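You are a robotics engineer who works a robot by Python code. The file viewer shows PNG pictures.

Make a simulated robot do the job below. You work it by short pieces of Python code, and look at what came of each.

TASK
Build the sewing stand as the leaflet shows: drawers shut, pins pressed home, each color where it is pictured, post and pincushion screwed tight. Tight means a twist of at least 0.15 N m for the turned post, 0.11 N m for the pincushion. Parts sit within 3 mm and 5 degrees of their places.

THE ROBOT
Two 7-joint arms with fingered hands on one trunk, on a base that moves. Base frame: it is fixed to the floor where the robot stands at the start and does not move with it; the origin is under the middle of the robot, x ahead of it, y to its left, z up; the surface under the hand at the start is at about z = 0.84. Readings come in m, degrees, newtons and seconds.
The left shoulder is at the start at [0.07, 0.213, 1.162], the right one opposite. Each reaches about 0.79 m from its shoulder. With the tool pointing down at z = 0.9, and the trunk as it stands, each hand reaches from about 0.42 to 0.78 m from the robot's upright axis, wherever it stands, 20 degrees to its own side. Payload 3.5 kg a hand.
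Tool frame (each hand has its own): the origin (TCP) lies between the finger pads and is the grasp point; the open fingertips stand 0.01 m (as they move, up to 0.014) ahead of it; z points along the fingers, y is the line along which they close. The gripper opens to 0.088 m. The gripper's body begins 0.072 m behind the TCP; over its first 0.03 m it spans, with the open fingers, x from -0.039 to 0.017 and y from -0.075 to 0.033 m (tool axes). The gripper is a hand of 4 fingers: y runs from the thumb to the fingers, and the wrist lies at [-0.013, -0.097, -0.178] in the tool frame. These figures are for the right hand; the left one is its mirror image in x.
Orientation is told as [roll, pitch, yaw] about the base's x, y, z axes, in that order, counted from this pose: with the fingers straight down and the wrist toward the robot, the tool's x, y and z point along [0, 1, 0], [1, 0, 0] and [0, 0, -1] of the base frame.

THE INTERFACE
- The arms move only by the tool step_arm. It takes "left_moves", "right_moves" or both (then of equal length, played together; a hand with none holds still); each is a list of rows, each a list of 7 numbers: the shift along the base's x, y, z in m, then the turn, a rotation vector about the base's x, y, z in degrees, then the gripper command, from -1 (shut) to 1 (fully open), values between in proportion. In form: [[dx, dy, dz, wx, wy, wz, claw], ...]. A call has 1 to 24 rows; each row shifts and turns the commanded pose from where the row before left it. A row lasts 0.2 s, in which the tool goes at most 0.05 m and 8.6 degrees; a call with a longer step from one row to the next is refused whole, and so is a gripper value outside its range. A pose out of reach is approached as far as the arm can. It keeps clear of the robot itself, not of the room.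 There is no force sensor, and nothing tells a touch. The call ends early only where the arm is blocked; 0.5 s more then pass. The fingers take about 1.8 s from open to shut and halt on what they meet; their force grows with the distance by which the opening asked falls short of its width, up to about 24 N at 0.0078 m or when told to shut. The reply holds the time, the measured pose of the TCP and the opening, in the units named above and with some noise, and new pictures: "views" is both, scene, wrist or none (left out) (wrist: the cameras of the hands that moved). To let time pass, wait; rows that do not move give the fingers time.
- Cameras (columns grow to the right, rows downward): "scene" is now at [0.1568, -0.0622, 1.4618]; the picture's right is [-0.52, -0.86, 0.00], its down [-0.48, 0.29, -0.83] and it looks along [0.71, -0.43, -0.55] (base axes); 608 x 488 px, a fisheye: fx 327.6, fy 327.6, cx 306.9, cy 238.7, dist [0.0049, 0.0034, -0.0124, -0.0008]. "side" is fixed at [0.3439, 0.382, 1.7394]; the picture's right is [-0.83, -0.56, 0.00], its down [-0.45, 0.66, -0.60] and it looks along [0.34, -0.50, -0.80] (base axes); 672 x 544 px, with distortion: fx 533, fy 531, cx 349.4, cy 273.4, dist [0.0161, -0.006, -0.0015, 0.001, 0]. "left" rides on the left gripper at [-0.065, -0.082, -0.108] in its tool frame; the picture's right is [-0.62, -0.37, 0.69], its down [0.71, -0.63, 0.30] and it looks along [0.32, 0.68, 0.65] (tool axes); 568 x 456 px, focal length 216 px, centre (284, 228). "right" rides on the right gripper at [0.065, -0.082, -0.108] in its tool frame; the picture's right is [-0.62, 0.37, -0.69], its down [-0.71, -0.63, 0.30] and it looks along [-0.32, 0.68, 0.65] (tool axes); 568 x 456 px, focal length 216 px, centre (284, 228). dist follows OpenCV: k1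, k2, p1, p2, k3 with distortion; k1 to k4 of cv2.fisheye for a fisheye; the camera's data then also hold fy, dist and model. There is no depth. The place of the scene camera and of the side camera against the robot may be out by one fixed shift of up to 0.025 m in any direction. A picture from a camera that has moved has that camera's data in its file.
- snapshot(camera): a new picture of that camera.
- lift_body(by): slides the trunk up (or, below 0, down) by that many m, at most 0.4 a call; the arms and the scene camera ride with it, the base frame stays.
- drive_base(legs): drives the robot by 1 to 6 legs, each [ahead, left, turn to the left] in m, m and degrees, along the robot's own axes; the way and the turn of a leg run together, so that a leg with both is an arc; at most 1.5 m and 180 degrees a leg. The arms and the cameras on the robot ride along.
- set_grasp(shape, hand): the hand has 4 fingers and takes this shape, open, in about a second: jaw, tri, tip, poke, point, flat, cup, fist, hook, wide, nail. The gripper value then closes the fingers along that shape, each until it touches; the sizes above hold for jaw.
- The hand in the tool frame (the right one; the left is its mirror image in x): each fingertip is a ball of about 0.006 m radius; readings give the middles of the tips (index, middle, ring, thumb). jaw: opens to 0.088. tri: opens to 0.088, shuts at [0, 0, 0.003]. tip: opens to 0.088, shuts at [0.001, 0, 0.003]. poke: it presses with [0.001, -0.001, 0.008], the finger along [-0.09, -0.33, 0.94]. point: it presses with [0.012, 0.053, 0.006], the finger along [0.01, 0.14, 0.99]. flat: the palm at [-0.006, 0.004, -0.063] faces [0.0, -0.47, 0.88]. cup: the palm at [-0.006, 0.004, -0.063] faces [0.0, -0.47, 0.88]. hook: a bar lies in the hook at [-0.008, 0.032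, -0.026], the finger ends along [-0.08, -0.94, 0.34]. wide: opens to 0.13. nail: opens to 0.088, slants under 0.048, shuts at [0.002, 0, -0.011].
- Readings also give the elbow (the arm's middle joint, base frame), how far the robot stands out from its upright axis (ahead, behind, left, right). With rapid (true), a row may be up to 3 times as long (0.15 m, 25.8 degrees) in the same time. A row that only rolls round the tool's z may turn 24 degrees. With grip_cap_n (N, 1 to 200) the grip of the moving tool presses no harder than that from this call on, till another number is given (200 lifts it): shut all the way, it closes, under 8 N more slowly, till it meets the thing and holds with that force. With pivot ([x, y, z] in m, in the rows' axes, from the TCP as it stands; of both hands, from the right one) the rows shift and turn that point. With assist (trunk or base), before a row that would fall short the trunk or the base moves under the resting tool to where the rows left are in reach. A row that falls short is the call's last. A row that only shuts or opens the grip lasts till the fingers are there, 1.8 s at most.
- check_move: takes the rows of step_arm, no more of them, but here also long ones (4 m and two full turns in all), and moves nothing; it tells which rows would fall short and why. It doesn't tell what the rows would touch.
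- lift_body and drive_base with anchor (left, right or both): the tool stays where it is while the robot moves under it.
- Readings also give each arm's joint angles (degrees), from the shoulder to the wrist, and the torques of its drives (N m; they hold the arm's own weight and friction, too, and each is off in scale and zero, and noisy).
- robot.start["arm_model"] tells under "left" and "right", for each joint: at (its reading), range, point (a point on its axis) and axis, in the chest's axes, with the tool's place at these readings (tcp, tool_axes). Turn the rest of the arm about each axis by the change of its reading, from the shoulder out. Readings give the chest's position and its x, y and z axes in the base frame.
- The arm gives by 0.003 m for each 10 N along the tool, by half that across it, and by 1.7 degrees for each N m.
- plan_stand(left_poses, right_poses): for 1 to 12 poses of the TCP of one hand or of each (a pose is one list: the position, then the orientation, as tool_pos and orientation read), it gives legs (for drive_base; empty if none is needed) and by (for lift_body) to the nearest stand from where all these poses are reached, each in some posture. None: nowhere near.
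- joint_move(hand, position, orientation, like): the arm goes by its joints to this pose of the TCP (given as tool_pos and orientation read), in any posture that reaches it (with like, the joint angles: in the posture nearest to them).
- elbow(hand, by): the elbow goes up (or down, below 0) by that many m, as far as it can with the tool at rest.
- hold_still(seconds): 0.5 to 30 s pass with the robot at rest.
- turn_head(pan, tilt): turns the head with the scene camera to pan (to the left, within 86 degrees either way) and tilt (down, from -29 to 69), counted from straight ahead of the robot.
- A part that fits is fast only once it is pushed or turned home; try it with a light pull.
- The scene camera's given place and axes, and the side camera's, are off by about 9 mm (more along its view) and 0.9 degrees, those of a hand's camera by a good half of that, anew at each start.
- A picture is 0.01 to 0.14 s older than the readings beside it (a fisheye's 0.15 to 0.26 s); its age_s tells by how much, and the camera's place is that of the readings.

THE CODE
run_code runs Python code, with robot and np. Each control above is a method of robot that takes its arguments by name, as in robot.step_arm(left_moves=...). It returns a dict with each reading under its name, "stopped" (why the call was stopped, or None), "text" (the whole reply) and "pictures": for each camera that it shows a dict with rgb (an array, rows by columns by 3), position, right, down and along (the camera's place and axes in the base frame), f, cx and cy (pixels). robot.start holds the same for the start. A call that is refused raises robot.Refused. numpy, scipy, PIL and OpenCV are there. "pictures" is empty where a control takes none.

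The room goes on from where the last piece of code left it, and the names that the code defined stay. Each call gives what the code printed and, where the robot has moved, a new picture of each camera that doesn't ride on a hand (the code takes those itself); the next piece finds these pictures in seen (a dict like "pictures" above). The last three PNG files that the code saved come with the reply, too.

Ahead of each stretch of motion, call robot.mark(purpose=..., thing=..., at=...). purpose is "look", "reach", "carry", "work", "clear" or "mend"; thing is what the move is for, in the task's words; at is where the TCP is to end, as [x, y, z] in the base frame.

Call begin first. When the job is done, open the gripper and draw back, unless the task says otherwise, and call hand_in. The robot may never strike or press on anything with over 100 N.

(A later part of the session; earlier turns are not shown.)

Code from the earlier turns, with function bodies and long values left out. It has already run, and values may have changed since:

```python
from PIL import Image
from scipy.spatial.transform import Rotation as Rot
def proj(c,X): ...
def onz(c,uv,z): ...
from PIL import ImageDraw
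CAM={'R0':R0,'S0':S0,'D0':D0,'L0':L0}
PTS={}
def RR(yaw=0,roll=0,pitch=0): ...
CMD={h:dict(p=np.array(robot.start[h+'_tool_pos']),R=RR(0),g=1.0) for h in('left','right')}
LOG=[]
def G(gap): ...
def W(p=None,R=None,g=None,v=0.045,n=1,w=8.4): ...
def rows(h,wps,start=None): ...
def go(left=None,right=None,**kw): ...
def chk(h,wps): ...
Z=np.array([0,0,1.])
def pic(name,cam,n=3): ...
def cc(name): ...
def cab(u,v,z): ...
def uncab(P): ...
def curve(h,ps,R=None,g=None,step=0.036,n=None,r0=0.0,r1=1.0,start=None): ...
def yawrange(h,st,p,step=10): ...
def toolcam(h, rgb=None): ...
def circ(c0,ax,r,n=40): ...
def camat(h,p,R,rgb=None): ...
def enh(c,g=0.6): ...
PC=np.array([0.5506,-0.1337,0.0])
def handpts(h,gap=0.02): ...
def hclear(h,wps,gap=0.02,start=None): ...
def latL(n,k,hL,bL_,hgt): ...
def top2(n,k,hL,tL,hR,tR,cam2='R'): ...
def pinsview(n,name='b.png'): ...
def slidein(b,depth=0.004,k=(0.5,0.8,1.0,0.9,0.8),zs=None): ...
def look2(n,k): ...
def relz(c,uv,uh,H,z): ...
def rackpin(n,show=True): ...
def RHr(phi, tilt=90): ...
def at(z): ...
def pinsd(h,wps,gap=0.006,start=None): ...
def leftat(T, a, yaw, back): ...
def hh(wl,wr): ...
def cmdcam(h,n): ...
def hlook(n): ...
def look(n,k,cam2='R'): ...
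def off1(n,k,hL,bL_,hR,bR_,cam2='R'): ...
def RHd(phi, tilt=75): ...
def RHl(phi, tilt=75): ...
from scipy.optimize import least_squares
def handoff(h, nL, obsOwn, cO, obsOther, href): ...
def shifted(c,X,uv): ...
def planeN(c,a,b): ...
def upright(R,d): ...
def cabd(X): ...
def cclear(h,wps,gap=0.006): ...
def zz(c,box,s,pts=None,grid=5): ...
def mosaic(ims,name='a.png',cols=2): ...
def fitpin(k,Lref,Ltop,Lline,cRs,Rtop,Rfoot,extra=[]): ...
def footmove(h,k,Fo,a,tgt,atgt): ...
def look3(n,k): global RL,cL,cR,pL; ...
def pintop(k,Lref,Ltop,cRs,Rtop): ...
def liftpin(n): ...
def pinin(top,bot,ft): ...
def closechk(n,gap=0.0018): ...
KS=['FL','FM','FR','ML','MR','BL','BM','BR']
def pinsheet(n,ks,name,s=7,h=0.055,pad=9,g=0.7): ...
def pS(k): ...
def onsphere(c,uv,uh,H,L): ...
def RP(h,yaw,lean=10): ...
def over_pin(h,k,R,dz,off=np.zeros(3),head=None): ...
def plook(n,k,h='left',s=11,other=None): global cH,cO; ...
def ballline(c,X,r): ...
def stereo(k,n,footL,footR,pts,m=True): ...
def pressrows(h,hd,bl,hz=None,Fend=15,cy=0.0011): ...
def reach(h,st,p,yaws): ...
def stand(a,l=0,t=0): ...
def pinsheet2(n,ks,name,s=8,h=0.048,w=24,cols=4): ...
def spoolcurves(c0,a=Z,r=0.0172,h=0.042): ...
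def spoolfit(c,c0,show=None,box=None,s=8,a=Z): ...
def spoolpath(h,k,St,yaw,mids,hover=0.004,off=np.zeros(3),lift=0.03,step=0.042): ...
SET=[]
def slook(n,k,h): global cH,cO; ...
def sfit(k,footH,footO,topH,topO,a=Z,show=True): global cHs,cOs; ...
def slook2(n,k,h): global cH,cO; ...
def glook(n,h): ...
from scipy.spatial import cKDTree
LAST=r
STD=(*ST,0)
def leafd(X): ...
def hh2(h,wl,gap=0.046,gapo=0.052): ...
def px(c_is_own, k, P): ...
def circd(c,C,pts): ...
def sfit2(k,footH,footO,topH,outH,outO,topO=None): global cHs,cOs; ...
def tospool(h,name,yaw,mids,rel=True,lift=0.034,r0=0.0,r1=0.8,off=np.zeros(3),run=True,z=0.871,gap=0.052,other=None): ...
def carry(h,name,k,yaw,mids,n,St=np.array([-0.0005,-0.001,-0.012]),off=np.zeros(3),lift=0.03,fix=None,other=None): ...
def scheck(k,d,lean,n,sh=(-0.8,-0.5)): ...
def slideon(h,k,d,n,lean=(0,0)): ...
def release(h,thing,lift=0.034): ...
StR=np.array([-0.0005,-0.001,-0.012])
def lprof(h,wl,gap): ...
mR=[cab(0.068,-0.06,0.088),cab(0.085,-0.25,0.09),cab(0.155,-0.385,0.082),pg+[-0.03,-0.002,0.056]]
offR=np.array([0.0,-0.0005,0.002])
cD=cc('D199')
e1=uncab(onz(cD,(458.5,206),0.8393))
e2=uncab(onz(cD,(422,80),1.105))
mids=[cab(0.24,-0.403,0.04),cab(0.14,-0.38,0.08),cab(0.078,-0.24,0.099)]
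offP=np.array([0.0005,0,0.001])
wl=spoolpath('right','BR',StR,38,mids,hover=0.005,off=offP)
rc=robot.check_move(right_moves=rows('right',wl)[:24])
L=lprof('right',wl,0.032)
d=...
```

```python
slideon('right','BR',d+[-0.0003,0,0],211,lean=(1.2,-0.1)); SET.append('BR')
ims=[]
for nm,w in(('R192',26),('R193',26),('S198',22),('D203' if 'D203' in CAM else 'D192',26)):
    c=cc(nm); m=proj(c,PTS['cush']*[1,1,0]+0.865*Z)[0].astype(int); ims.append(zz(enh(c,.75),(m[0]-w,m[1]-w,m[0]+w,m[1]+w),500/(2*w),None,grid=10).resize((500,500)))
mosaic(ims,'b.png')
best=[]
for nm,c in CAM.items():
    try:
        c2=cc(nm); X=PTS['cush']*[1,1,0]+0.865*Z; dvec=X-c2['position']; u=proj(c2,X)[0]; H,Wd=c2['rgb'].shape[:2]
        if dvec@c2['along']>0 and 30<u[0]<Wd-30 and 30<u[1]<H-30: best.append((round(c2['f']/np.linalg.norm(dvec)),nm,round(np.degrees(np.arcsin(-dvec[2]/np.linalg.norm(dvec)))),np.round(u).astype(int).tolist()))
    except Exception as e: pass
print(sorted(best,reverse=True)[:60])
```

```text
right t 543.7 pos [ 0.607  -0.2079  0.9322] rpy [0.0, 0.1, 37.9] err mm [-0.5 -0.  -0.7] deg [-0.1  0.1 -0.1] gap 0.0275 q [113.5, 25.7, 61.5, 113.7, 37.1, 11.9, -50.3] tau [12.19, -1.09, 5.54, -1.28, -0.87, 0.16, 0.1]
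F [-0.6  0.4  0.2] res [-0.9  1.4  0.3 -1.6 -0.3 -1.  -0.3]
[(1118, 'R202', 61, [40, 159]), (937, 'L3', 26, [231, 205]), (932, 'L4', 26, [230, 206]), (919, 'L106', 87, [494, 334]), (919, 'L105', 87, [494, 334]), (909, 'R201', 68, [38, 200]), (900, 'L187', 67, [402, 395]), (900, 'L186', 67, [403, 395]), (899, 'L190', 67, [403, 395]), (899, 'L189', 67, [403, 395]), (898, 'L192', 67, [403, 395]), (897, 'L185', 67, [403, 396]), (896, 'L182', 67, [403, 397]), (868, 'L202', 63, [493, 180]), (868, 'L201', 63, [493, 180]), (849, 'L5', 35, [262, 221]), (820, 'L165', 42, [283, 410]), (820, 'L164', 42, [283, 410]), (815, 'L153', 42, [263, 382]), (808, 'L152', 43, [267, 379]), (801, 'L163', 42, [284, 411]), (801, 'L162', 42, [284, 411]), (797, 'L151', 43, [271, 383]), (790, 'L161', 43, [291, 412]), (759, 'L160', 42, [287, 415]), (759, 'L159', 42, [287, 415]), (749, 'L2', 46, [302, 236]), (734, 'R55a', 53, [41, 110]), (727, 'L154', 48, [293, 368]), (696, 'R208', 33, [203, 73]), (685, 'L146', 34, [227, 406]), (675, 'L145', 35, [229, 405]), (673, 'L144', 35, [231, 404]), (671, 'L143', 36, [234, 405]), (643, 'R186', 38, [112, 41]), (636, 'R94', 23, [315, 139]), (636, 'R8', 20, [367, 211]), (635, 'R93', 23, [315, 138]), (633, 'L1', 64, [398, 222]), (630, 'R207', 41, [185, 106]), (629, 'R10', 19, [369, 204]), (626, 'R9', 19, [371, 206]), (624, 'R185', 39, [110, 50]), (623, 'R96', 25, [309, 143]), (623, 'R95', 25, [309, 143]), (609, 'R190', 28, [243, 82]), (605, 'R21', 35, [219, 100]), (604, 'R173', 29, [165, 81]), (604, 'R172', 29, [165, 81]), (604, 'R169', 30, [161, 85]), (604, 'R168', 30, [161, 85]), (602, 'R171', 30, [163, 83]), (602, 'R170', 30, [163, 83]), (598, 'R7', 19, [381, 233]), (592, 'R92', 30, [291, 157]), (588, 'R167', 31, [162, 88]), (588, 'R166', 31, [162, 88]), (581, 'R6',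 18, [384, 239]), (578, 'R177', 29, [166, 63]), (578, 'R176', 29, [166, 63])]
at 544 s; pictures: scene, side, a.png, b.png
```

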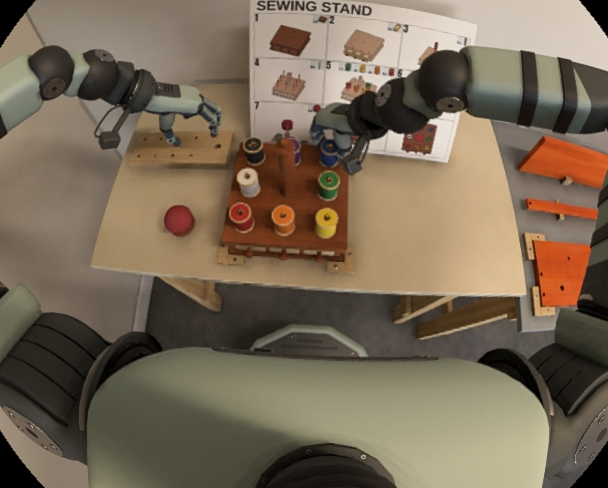

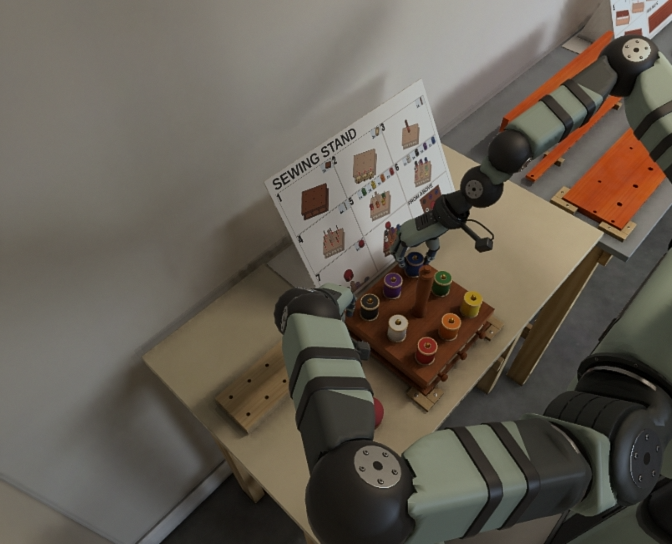

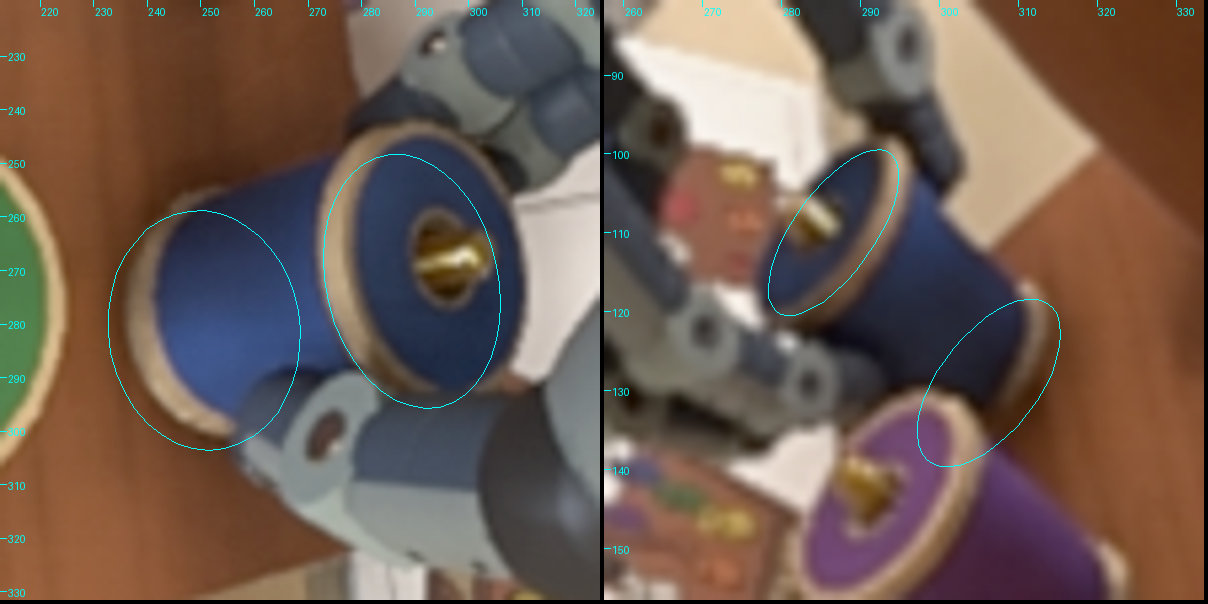

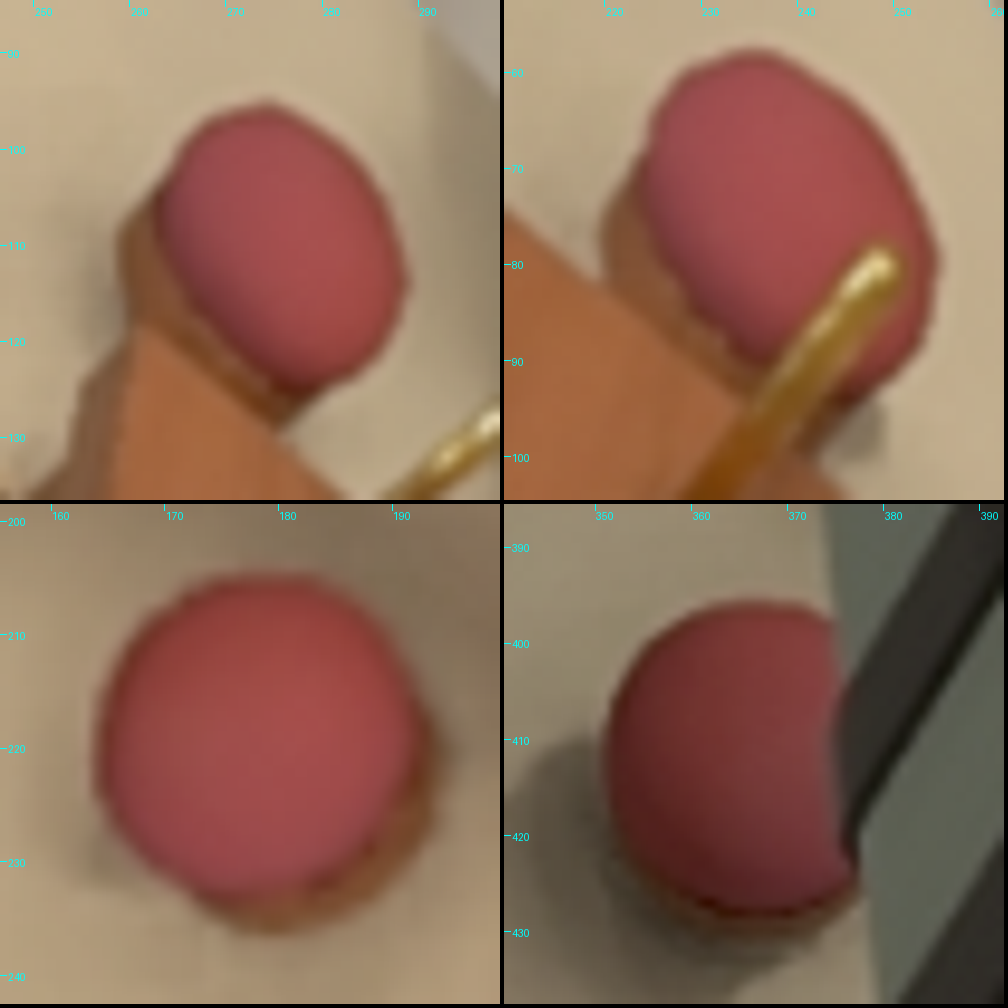

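```python
ims=[]
for nm,w in(('L4',48),('L5',44),('L2',40),('R202',58),('L192',58),('L202',58)):
    c=cc(nm); m=proj(c,PTS['cush']*[1,1,0]+0.862*Z)[0].astype(int); x0,y0=max(0,m[0]-w),max(0,min(m[1]-w,456-2*w)); ims.append(zz(enh(c,.75),(x0,y0,x0+2*w,y0+2*w),500/(2*w),None,grid=10).resize((500,500)))
M=Image.new('RGB',(1500,1000))
for i,im in enumerate(ims): M.paste(im,((i%3)*500,(i//3)*500))
M.save('a.png'); print(PTS['cush'])
```

```text
[0.5285 0.0725 0.8712]
at 544 s; pictures: a.png
```

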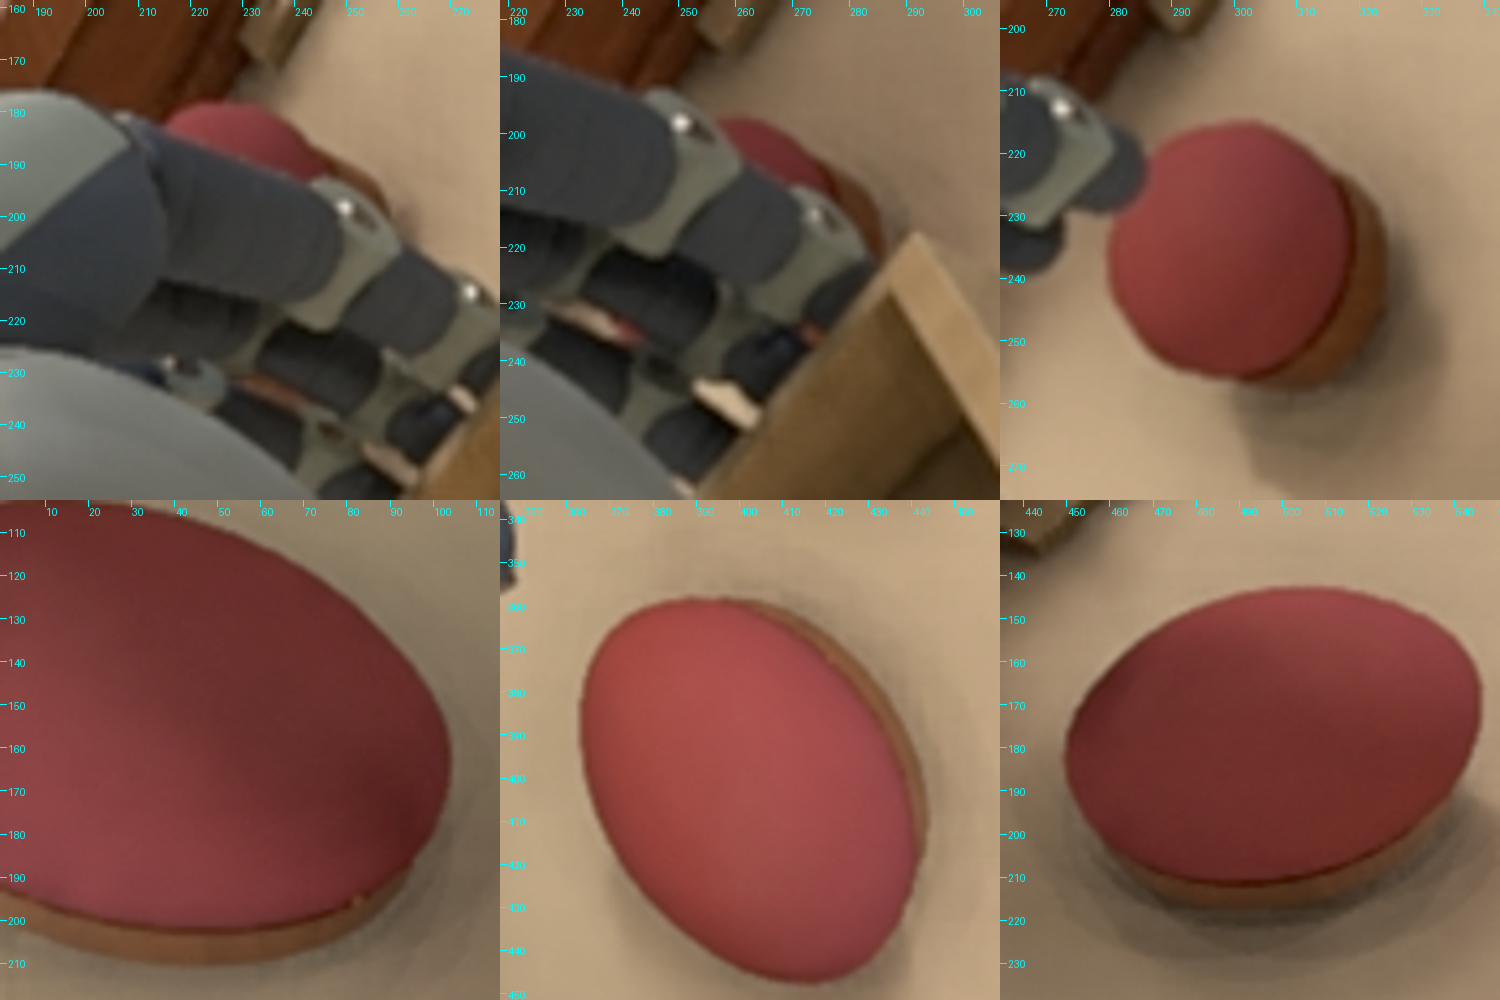

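```python
ims=[]
for nm,w in(('L165',50),('L153',46),('L146',44),('R8',30),('R94',30),('R208',40),('R190',34),('R21',30),('R96',30),('L154',44),('R9',30),('R6',30)):
    c=cc(nm); m=proj(c,PTS['cush']*[1,1,0]+0.862*Z)[0].astype(int); x0,y0=max(0,m[0]-w),max(0,min(m[1]-w,456-2*w)); im=zz(enh(c,.75),(x0,y0,x0+2*w,y0+2*w),370/(2*w),None,grid=10).resize((370,370)); ImageDraw.Draw(im).text((300,350),nm,fill=(255,255,0)); ims.append(im)
M=Image.new('RGB',(370*4,370*3))
for i,im in enumerate(ims): M.paste(im,((i%4)*370,(i//4)*370))
M.save('a.png')
```

```text
at 544 s; pictures: a.png
```

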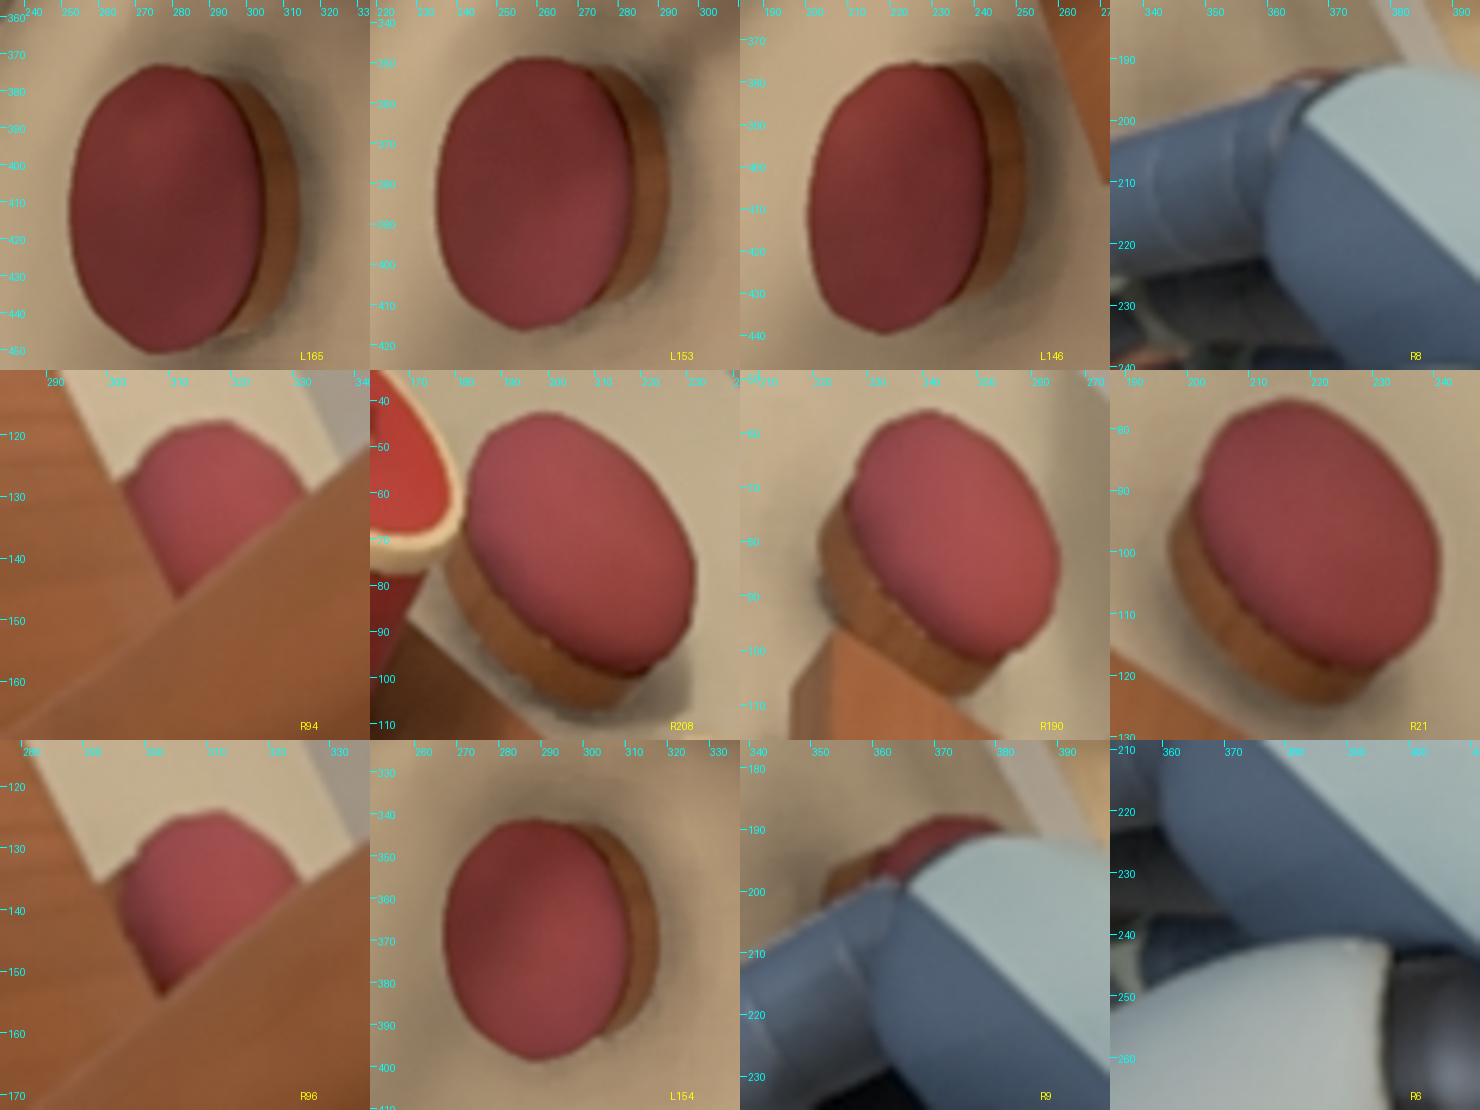

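```python
import cv2
from scipy import ndimage as ndi
TH=np.radians(np.arange(0,360,10)); DIRS=np.c_[np.cos(TH),np.sin(TH)]
def sil(c,X,w,thr=0.30):
    m=proj(c,X)[0].astype(int); x0,y0=max(0,m[0]-w),max(0,m[1]-w); a=c['rgb'][y0:y0+2*w,x0:x0+2*w].astype(np.float32); a=cv2.resize(a,None,fx=4,fy=4,interpolation=cv2.INTER_CUBIC)
    q=(a[...,0]-a[...,1])/(a[...,0]+5); bg=np.median(np.r_[q[0],q[-1],q[:,0],q[:,-1]]); lab,n=ndi.label(q>bg+0.17); L=lab[(m[1]-y0)*4,(m[0]-x0)*4]; ys,xs=np.nonzero(lab==L)
    return np.c_[x0+(xs+.5)/4-.5,y0+(ys+.5)/4-.5]
ph=np.radians(np.arange(0,360,7.5)); la=np.radians(np.arange(-60,91,6))
def cushpts(a,c_,zc,rb,hb):
    E=np.array([[a*np.cos(l)*np.cos(p),a*np.cos(l)*np.sin(p),zc+c_*np.sin(l)] for l in la for p in ph]); C=np.array([[rb*np.cos(p),rb*np.sin(p),z] for z in(0,hb) for p in ph]); return np.vstack([E,C])
obs=[]
for nm,w in(('L165',50),('L153',46),('L146',40),('L154',44),('L192',56),('L202',56),('R21',27),('S198',20),('S192',20)):
    c=cc(nm); P=sil(c,PTS['cush']*[1,1,0]+0.866*Z,w); obs.append((nm,c,(P@DIRS.T).max(0)))
def f(x):
    M=cushpts(x[2]*1e-3,x[3]*1e-3,x[4]*1e-3,x[5]*1e-3,0.014)+[x[0]*1e-3,x[1]*1e-3,0.8393]; e=[]
    for i,(nm,c,s) in enumerate(obs):
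        sh=x[6+2*i:8+2*i]; e.append(((proj(c,M)+sh)@DIRS.T).max(0)-s); e.append(sh/1.5)
    return np.concatenate(e)
s=least_squares(f,np.r_[528.5,72.5,28,20,27,25,np.zeros(2*len(obs))],loss='soft_l1',f_scale=0.5); print(np.round(s.x[:6],1),np.round(s.x[6:].reshape(-1,2),1).tolist()); print(np.round(s.fun.reshape(len(obs),-1)[:,:36].std(1),2))
CU=s.x[:6]*1e-3; ims=[]
for i in(0,2,5,6):
    nm,c,_=obs[i]; c=dict(c); c['cx']+=s.x[6+2*i]; c['cy']+=s.x[7+2*i]; B=np.array([CU[0],CU[1],0.8393]); m=proj(c,B+0.022*Z)[0].astype(int); w=50 if nm[0]=='L' else 30; box=(m[0]-w,m[1]-w,m[0]+w,m[1]+w); sc=500/(2*w); im=zz(enh(c,.6),box,sc,None,grid=10); D=ImageDraw.Draw(im)
    for C in [circ(B,Z,CU[5]),circ(B+0.014*Z,Z,CU[5]),circ(B+CU[4]*Z,Z,CU[2])]: D.line([((u-box[0]+.5)*sc,(v-box[1]+.5)*sc) for u,v in proj(c,C)],fill=(0,255,255))
    ims.append(im)
mosaic(ims,'a.png')
```

```text
[532.9  77.   28.1  20.2  25.4  25.2] [[-1.5, -1.9], [-0.8, -1.8], [-3.0, 0.5], [-1.5, 0.1], [0.0, -2.3], [-1.9, -9.2], [0.6, -1.8], [0.9, -1.3], [0.8, -1.5]]
[0.24 0.26 0.28 0.17 0.23 0.78 0.19 0.21 0.17]
at 544 s; pictures: a.png
```

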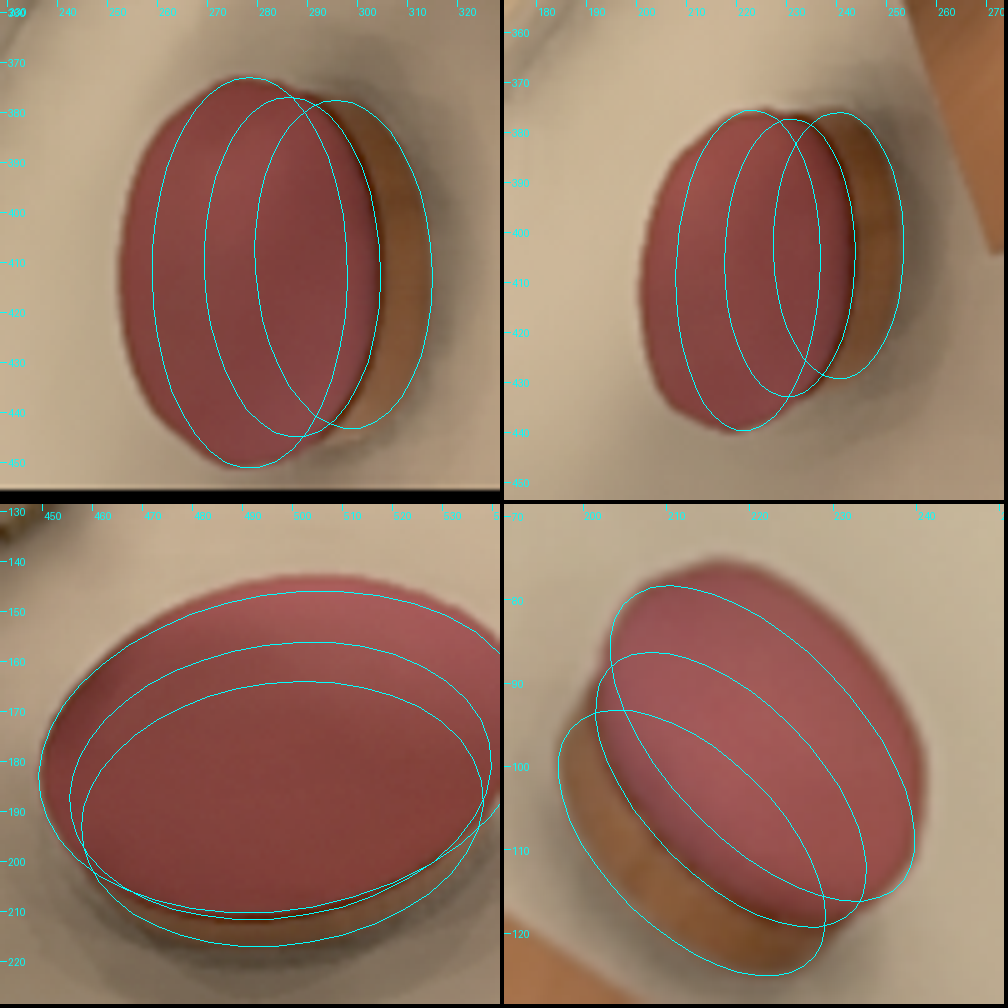

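```python
obs=[]
for nm,w in(('L165',50),('L153',46),('L146',40),('L154',44),('L192',56),('L202',62),('R21',27),('S198',20),('S192',20),('L190',56),('L160',48),('L151',46),('S195',20),('L143',40)):
    c=cc(nm); P=sil(c,PTS['cush']*[1,1,0]+0.866*Z,w); obs.append((nm,c,(P@DIRS.T).max(0)-0.15))
def f(x):
    M=cushpts(x[2]*1e-3,x[3]*1e-3,x[4]*1e-3,x[5]*1e-3,0.014)+[x[0]*1e-3,x[1]*1e-3,0.8393]; e=[]
    for i,(nm,c,s) in enumerate(obs):
        sh=x[6+2*i:8+2*i]; e.append((((proj(c,M)+sh)@DIRS.T).max(0)-s)/2); e.append(sh/(0.7 if nm[0]=='S' else 1.5))
    return np.concatenate(e)
s=least_squares(f,np.r_[528.5,72.5,28,20,27,25,np.zeros(2*len(obs))]); print(np.round(s.x[:6],1),[(o[0],np.round(v,1).tolist()) for o,v in zip(obs,s.x[6:].reshape(-1,2))]); print(np.round(2*s.fun.reshape(len(obs),-1)[:,:36].std(1),2))
CU=s.x[:6]*1e-3
Pc=np.array([CU[0],CU[1],0.8393]); PCc=np.array([PC[0],PC[1],0.0])
print('pick',reach('left',STD,Pc+0.02*Z,[-130,-120,-110,-100,-90,-80,-70,-60]))
for z in(1.04,1.05,1.06): print(z,'L',yawrange('left',STD,PCc+z*Z,5),'R',yawrange('right',STD,PCc+z*Z,5))
print('L',reach('left',STD,PCc+1.05*Z,list(range(-240,61,20))))
```

```text
[532.4  75.3  27.9  19.   28.1  23.7] [('L165', [-0.8, -0.8]), ('L153', [-0.2, -1.0]), ('L146', [-2.3, 0.7]), ('L154', [-1.0, 0.6]), ('L192', [1.0, -0.7]), ('L202', [-0.2, -5.5]), ('R21', [0.3, -1.4]), ('S198', [0.4, -0.6]), ('S192', [0.3, -0.7]), ('L190', [0.9, -0.8]), ('L160', [-1.1, 0.2]), ('L151', [-1.7, -0.6]), ('S195', [0.4, -0.6]), ('L143', [-2.2, 0.7])]
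[0.55 0.46 0.5  0.37 0.33 0.85 0.36 0.36 0.35 0.34 0.49 0.47 0.35 0.47]
pick -130:108 -120:110 -110:113 -100:116 -90:119 -80:123 -70:126 -60:130
1.04 L [-215, 75] R [-35, 200]
1.05 L [-220, 75] R [50, 200]
1.06 L [-220, 75] R [55, 200]
L -240:- -220:85 -200:85 -180:87 -160:92 -140:99 -120:107 -100:115 -80:123 -60:129 -40:133 -20:133 0:130 20:123 40:114 60:104
at 544 s; pictures: none, as the robot has not moved
```

```python
for i,(r,cm) in enumerate(LOG):
    for h in('left','right'):
        if h+'_tool_pos' not in r: continue
        p=np.array(r[h+'_tool_pos'])
        if np.linalg.norm(p[:2]-np.array(PC[:2]))<0.012 and r['time']<330:
            print(i,h,r['time'],np.round((p-[PC[0],PC[1],0])*1000,1),'cmd',np.round((cm[h]['p']-[PC[0],PC[1],0])*1000,1),r[h+'_orientation'],'gap',r[h+'_finger_gap'],'g',round((cm[h]['g']+1)*44,1),r[h+'_shape'],r[h+'_joint angles'],r[h+'_joint torques'][-3:])
ims=[]
for nm,w in(('L193',45),('R193',26),('R192',22)):
    c=cc(nm); m=proj(c,PCc+1.03*Z)[0].astype(int); x0,y0=max(0,m[0]-w),max(0,m[1]-w); box=(x0,y0,x0+2*w,y0+2*w); sc=480/(2*w); im=zz(enh(c,.75),box,sc,None,grid=10); D=ImageDraw.Draw(im)
    for C in [circ(PCc+1.026*Z,Z,0.0135),circ(PCc+1.037*Z,Z,0.005)]: D.line([((u-box[0]+.5)*sc,(v-box[1]+.5)*sc) for u,v in proj(c,C)],fill=(0,255,255))
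    ims.append(im)
mosaic(ims,'a.png')
```

```text
30 left 107.4 [  -1.    -2.5 1027. ] cmd [   0.4   -0.3 1028. ] [0.1, -0.2, 49.6] gap 0.0128 g 0.0 tri [139.1, -15.6, 47.2, 91.6, 73.1, -30.3, 53.8] [0.81, 0.14, -0.02]
31 left 109.3 [   7.8   -6.7 1014.9] cmd [   6.7   -4.7 1014.9] [1.4, -4.0, 46.9] gap 0.0108 g 0.0 tri [133.7, -17.2, 49.4, 87.8, 79.6, -24.5, 49.8] [0.68, 0.29, -0.01]
32 left 110.5 [   5.4   -5.3 1002.9] cmd [   7.    -4.7 1004.5] [0.9, -3.2, 46.9] gap 0.0055 g 0.0 tri [132.4, -16.4, 49.5, 89.0, 78.6, -22.9, 51.8] [0.78, 0.18, 0.0]
45 left 145.9 [  -0.3    1.1 1007.9] cmd [  -0.4    1.1 1008.9] [-86.4, -3.4, 18.2] gap 0.0192 g 18.0 jaw [75.1, 48.7, 54.7, 129.2, -64.1, 36.0, -50.6] [-0.98, -0.72, -0.11]
46 left 147.2 [ -4.3   7.5 973.2] cmd [ -5.    7.7 976.1] [-81.2, 0.6, 25.8] gap 0.0195 g 18.0 jaw [64.9, 44.4, 60.2, 130.2, -74.1, 45.4, -64.2] [-0.76, -0.7, -0.04]
47 left 148.3 [ -4.6   7.2 969.8] cmd [ -4.7   8.7 969. ] [-83.5, 0.2, 25.8] gap 0.0177 g 18.0 jaw [59.7, 44.7, 63.8, 127.8, -73.1, 40.8, -63.8] [-0.58, -0.76, -0.04]
48 left 152.8 [ -4.7   9.7 969. ] cmd [ -4.7   8.7 969. ] [-83.5, 0.2, 25.8] gap 0.0187 g 18.0 jaw [59.9, 44.9, 63.8, 128.1, -73.1, 40.9, -64.0] [-0.79, -0.83, -0.01]
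48 right 152.8 [   4.4   -9.5 1075.2] cmd [   4.9   -8.2 1072. ] [0.1, -0.2, 139.9] gap 0.0532 g 52.0 jaw [115.2, -6.1, 42.6, 44.4, -25.2, -95.8, -90.3] [-0.5, -0.15, 0.03]
49 left 155.4 [ -4.5   9.6 968.9] cmd [ -4.7   8.7 969. ] [-83.5, 0.2, 25.8] gap 0.0202 g 18.0 jaw [59.8, 44.8, 63.8, 128.1, -73.1, 40.9, -64.0] [-1.12, -0.69, -0.07]
49 right 155.4 [  -1.1   -1.9 1008.3] cmd [  -0.6   -0.8 1008. ] [0.2, -0.2, 139.7] gap 0.0196 g 17.0 jaw [112.1, -7.8, 35.2, 49.4, -29.2, -86.3, -91.8] [-0.64, -0.19, 0.08]
50 right 160.4 [  -1.     0.  1006.6] cmd [   0.     0.  1006.5] [-0.1, -0.4, -25.6] gap 0.0187 g 17.0 jaw [131.9, -15.1, 61.2, 91.7, 69.8, -7.6, 29.8] [0.44, -0.34, -0.08]
51 right 164.0 [  -1.4   -1.1 1007. ] cmd [   0.     0.  1006.5] [-0.5, -0.2, 150.2] gap 0.0366 g 38.0 jaw [112.3, -11.2, 36.8, 46.6, -10.3, -92.6, -116.2] [-0.41, -0.31, 0.11]
52 right 166.9 [   0.1    0.4 1004.2] cmd [   0.    0. 1005.] [0.0, -0.3, -30.2] gap 0.0198 g 17.0 jaw [131.1, -17.1, 61.0, 88.8, 72.1, -9.5, 32.6] [0.62, -0.02, -0.03]
53 right 173.0 [  -0.5   -0.6 1004.4] cmd [   0.     0.  1003.5] [-0.1, 0.0, -30.3] gap 0.0204 g 17.0 jaw [130.4, -16.8, 61.5, 88.5, 72.9, -9.2, 32.1] [0.54, 0.42, 0.06]
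54 right 179.3 [  -0.9    0.4 1002. ] cmd [   0.    0. 1002.] [0.0, -0.2, -30.1] gap 0.0187 g 17.0 jaw [130.7, -16.9, 61.1, 88.8, 72.2, -9.3, 32.4] [0.17, 0.19, 0.03]
55 right 185.6 [ -1.5  -1.1 999.4] cmd [   0.     0.  1000.5] [-0.1, -0.2, -30.2] gap 0.0183 g 17.0 jaw [130.4, -16.9, 61.1, 88.9, 72.5, -9.1, 32.5] [0.01, 0.15, 0.06]
56 right 191.9 [ -1.1  -1.7 999.3] cmd [  0.   0. 999.] [0.1, -0.4, -29.7] gap 0.0199 g 17.0 jaw [130.5, -16.9, 60.6, 89.7, 71.5, -8.5, 33.0] [0.3, 0.3, 0.08]
57 right 194.6 [ -0.6   0.  998.3] cmd [  0.   0. 999.] [-0.1, 0.0, 90.2] gap 0.0379 g 38.0 jaw [122.2, 9.1, 48.7, 85.2, 10.1, -40.4, -84.2] [-0.93, -0.12, -0.03]
58 right 197.5 [ -1.9  -0.2 997.7] cmd [  0.    0.  998.4] [0.0, -0.1, -30.2] gap 0.0186 g 15.0 jaw [129.9, -17.1, 61.0, 88.6, 72.5, -8.7, 32.5] [0.95, 0.18, 0.06]
59 right 200.2 [ -1.6  -0.6 997.7] cmd [  0.    0.  998.4] [-0.1, -0.1, 90.0] gap 0.0375 g 38.0 jaw [122.4, 9.0, 48.3, 85.2, 9.6, -40.4, -83.8] [-0.83, -0.1, -0.01]
60 right 203.1 [  1.3   3.2 997.1] cmd [  0.    0.  997.9] [0.0, 0.1, -30.1] gap 0.0199 g 15.0 jaw [129.7, -17.2, 61.0, 88.1, 72.3, -8.8, 32.2] [1.96, 0.04, 0.08]
61 right 205.2 [  0.2  -1.1 998.6] cmd [  0.    0.  997.9] [-0.6, -0.5, 14.7] gap 0.0377 g 38.0 jaw [130.1, 2.0, 58.7, 104.9, 45.7, 5.6, -9.0] [-0.32, 0.23, 0.03]
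62 right 207.7 [ -2.5  -3.3 995.4] cmd [  0.    0.  997.9] [-0.2, -0.2, -30.1] gap 0.0176 g 12.0 jaw [129.2, -16.8, 61.5, 88.8, 73.3, -8.0, 32.3] [-1.0, 0.93, 0.41]
at 544 s; pictures: a.png
```

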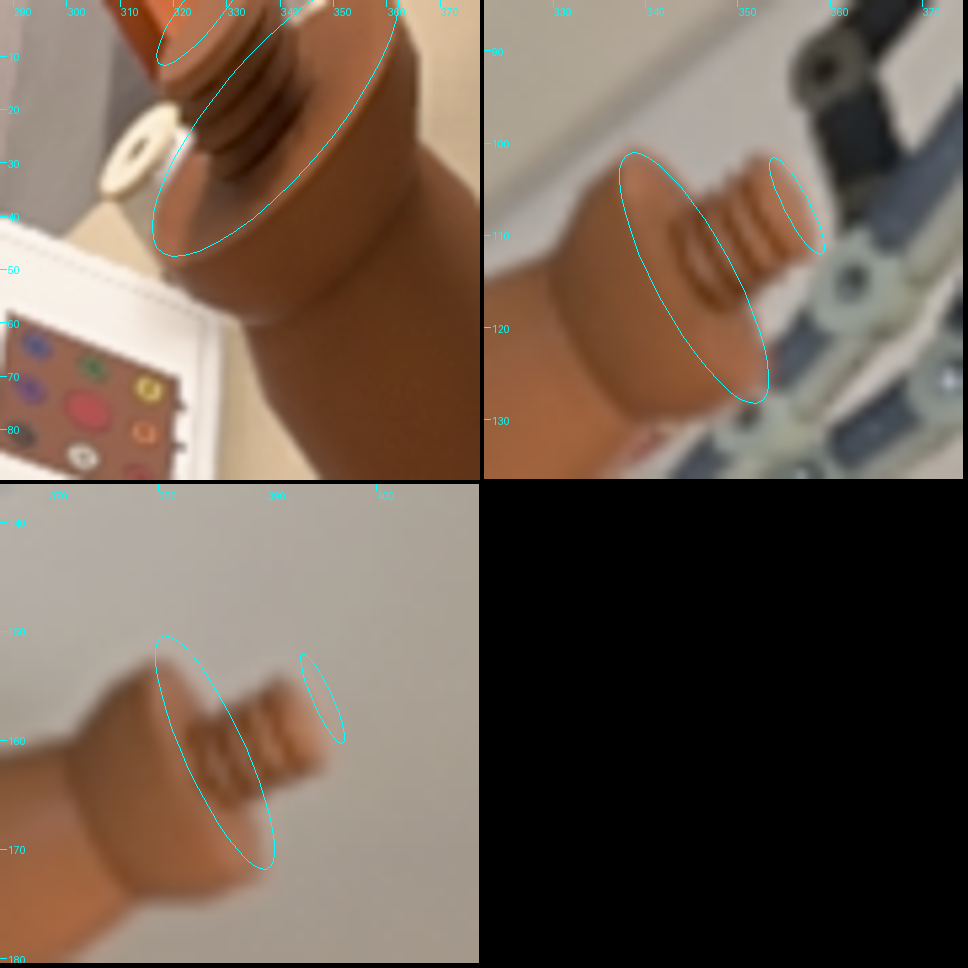

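```python
PTS['cush']=np.array([0.5318,0.0748,0.8393]); STUD=PCc+1.0355*Z
PLs=np.vstack([handpts('left',.072)[::3]@RR(y).T+PCc+z*Z for y in range(-215,66,10) for z in(1.037,)]); TL=cKDTree(PLs); PR=handpts('right',.052)[::2]
def spd(X): return min(np.hypot(np.maximum(np.linalg.norm(X[:,:2]-PTS[q][:2],axis=1)-.0165,0),np.maximum(X[:,2]-.949,0)).min() for q in KS)
for yaw in(35,45,55):
  for x,y,z in((0.50,-0.30,0.94),(0.51,-0.28,0.94),(0.52,-0.29,0.935),(0.53,-0.28,0.94),(0.50,-0.28,0.94),(0.49,-0.29,0.94)):
        p=np.array([x,y,z]); rr=reach('right',STD,p,[yaw])
        if rr.endswith('-'): continue
        c=camat('right',p,RR(yaw)); dv=STUD-c['position']; X=PR@RR(yaw).T+p
        print(yaw,p,rr,'hh',round(TL.query(X)[0].min()*1000),'spools',round(spd(X)*1000),'cab',round(cabd(X).min()*1000),'az',round(np.degrees(np.arctan2(dv[1],dv[0]))),'dist',round(np.linalg.norm(dv),3),np.round(proj(c,[STUD,STUD+0.045*Z])).astype(int).tolist())
```

```text
35 [ 0.51 -0.28  0.94] 35:139 hh 25 spools 24 cab 33 az 43 dist 0.201 [[368, -9], [459, -107]]
35 [ 0.52  -0.29   0.935] 35:136 hh 31 spools 36 cab 32 az 47 dist 0.201 [[364, -46], [463, -165]]
35 [ 0.53 -0.28  0.94] 35:134 hh 25 spools 31 cab 32 az 48 dist 0.187 [[354, -36], [456, -160]]
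45 [ 0.5  -0.3   0.94] 45:138 hh 28 spools 40 cab 43 az 49 dist 0.236 [[383, 18], [457, -52]]
45 [ 0.51 -0.28  0.94] 45:136 hh 25 spools 19 cab 32 az 47 dist 0.214 [[386, 27], [468, -47]]
45 [ 0.52  -0.29   0.935] 45:133 hh 31 spools 29 cab 31 az 51 dist 0.215 [[384, -2], [471, -89]]
45 [ 0.53 -0.28  0.94] 45:131 hh 25 spools 23 cab 31 az 51 dist 0.201 [[374, 4], [464, -87]]
45 [ 0.5  -0.28  0.94] 45:138 hh 26 spools 21 cab 32 az 45 dist 0.221 [[391, 37], [470, -30]]
55 [ 0.5  -0.3   0.94] 55:135 hh 30 spools 39 cab 41 az 52 dist 0.247 [[400, 53], [469, -1]]
55 [ 0.51 -0.28  0.94] 55:133 hh 26 spools 17 cab 31 az 51 dist 0.225 [[401, 60], [478, 1]]
55 [ 0.52  -0.29   0.935] 55:130 hh 31 spools 25 cab 30 az 54 dist 0.227 [[400, 35], [480, -32]]
55 [ 0.53 -0.28  0.94] 55:128 hh 25 spools 16 cab 31 az 55 dist 0.213 [[391, 39], [473, -32]]
55 [ 0.5  -0.28  0.94] 55:135 hh 26 spools 22 cab 32 az 49 dist 0.232 [[406, 69], [480, 15]]
55 [ 0.49 -0.29  0.94] 55:137 hh 29 spools 35 cab 36 az 49 dist 0.246 [[407, 70], [476, 20]]
at 544 s; pictures: none, as the robot has not moved
```

```python
RW=np.array([0.495,-0.308,0.945]); X=PR@RR(58).T+RW; c=camat('right',RW,RR(58)); print(reach('right',STD,RW,[58]),'hh',round(TL.query(X)[0].min()*1000),np.round(proj(c,[STUD,STUD+0.045*Z])).tolist())
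p0=CMD['right']['p']; str_=dict(p=p0+0.034*Z,R=CMD['right']['R'],g=G(0.046))
wR=curve('right',[cab(0.055,-0.10,0.076),cab(0.015,-0.158,0.066),RW],RR(58),g=G(0.052),step=0.036,start=str_); hclear('right',wR,0.052,start=str_)
print('spools',[round(spd(PR@w['R'].T+w['p'])*1000) for w in wR]); chk('right',[W(p0+0.034*Z)]+wR)
pg=PTS['cush']+0.0125*Z
wL=curve('left',[pg+[0.022,-0.012,0.078],pg+0.04*Z],RR(-75),g=G(0.072),step=0.036)+[W(pg+0.018*Z),W(pg+0.004*Z),W(pg)]
PLc=handpts('left',.072)[::2]; print('L spools',[round(spd(PLc@RR(-75).T+w['p'])*1000) for w in wL],'cab',[round(cabd(PLc@RR(-75).T+w['p']).min()*1000) for w in wL]); chk('left',wL); print([np.round(w['p']-pg,3).tolist() for w in wL])
```

```text
58:134 hh 34 [[398.0, 66.0], [461.0, 19.0]]
post [ 68  73  81  92 102 111] leaflet min 92
spools [16, 18, 26, 42, 43, 49]
every row is in reach
right fingertips at the last pose, as now bent (base frame): [[0.499, -0.287, 0.941], [0.511, -0.296, 0.941], [0.51, -0.323, 0.995], [0.484, -0.326, 0.942]]
L spools [42, 47, 44, 52, 58, 58, 58, 58, 58] cab [66, 58, 51, 46, 41, 39, 21, 7, 3]
every row is in reach
left fingertips at the last pose, as now bent (base frame): [[0.533, 0.043, 0.847], [0.548, 0.046, 0.848], [0.551, 0.086, 0.898], [0.524, 0.105, 0.849]]
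[[0.077, -0.048, 0.122], [0.058, -0.035, 0.111], [0.038, -0.022, 0.095], [0.021, -0.011, 0.077], [0.009, -0.004, 0.058], [0.0, 0.0, 0.04], [0.0, 0.0, 0.018], [0.0, 0.0, 0.004], [0.0, 0.0, 0.0]]
at 544 s; pictures: scene, side
```

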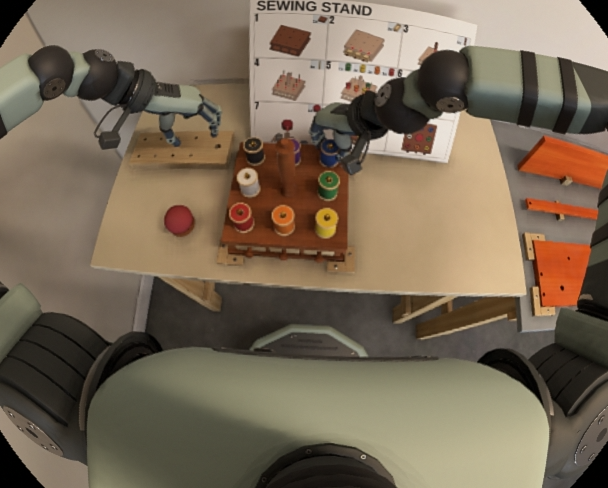

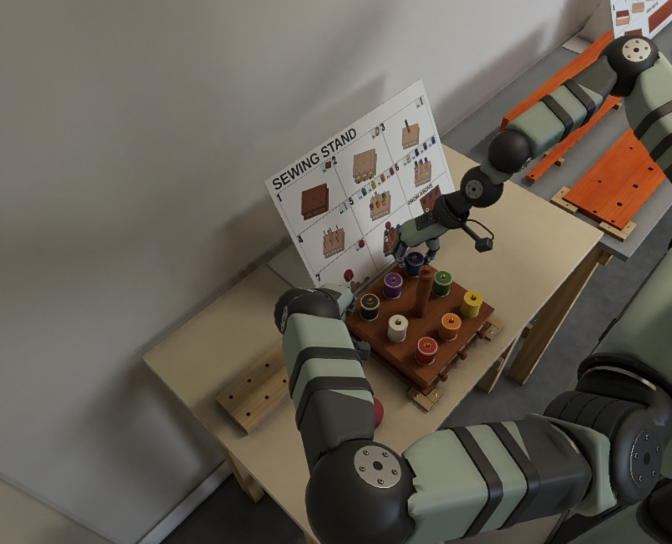

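```python
release('right','blue spool')
wR=curve('right',[cab(0.055,-0.10,0.077),cab(0.015,-0.158,0.067),RW],RR(58),g=G(0.052),step=0.036)
wL=curve('left',[pg+[0.02,-0.011,0.078],pg+0.042*Z],RR(-75),g=G(0.076),step=0.036)+[W(pg+0.02*Z),W(pg+0.008*Z),W(pg+0.004*Z)]
robot.mark(purpose='reach',thing='pincushion',at=[float(v) for v in pg])
go(left=wL,right=wR)
pic('L212','left',4); pic('S212','scene',4); pic('R212','right',4); print(LAST['left_fingertips'])
def cushdraw(c,B,a,box,sc,rb=0.0245,zc=0.027):
    im=zz(enh(c,.7),box,sc,None,grid=10); D=ImageDraw.Draw(im); a=np.array(a,float)/np.linalg.norm(a)
    Rz=Rot.align_vectors([a],[Z])[0].as_matrix(); u=proj(c,cushpts(0.028,0.0195,zc,rb,0.016)[:-96]@Rz.T+B); hull=cv2.convexHull(u.astype(np.float32))[:,0]
    for C in [proj(c,circ(B,a,rb)),np.vstack([hull,hull[:1]])]: D.line([((x-box[0]+.5)*sc,(y-box[1]+.5)*sc) for x,y in C],fill=(0,255,255))
    return im
tc=toolcam('left',CAM['L212']['rgb']); cushdraw(tc,np.array([0,0,0.0165]),-Z,(205,185,365,345),6).save('a.png')
Image.fromarray(enh(CAM['R212'],.8)['rgb']).resize((1136,912),Image.LANCZOS).save('b.png')
```

```text
left t 548.0 pos [0.5327 0.075  0.8549] rpy [-0.1, -0.3, -75.0] err mm [ 0.9  0.2 -0.9] deg [-0.3  0.  -0. ] gap 0.0755 q [137.5, 77.8, 17.3, 124.8, 30.2, -10.6, -116.5] tau [5.76, -6.39, 6.36, 1.62, -0.66, -0.29, -0.01]
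right t 548.0 pos [ 0.4926 -0.3099  0.9433] rpy [-0.1, -0.1, 57.9] err mm [-2.4 -1.9 -1.7] deg [ 0.  -0.1 -0.1] gap 0.0518 q [121.4, 58.9, 55.7, 135.8, 37.3, -0.6, -80.7] tau [8.58, -3.72, 4.96, -0.91, -1.01, -0.03, 0.05]
[[-0.008, 0.044, 0.0026], [0.0071, 0.0438, 0.0028], [0.0216, -0.0055, -0.0475], [-0.0004, -0.0446, 0.0024]]
at 548 s; pictures: scene, side, a.png, b.png
```

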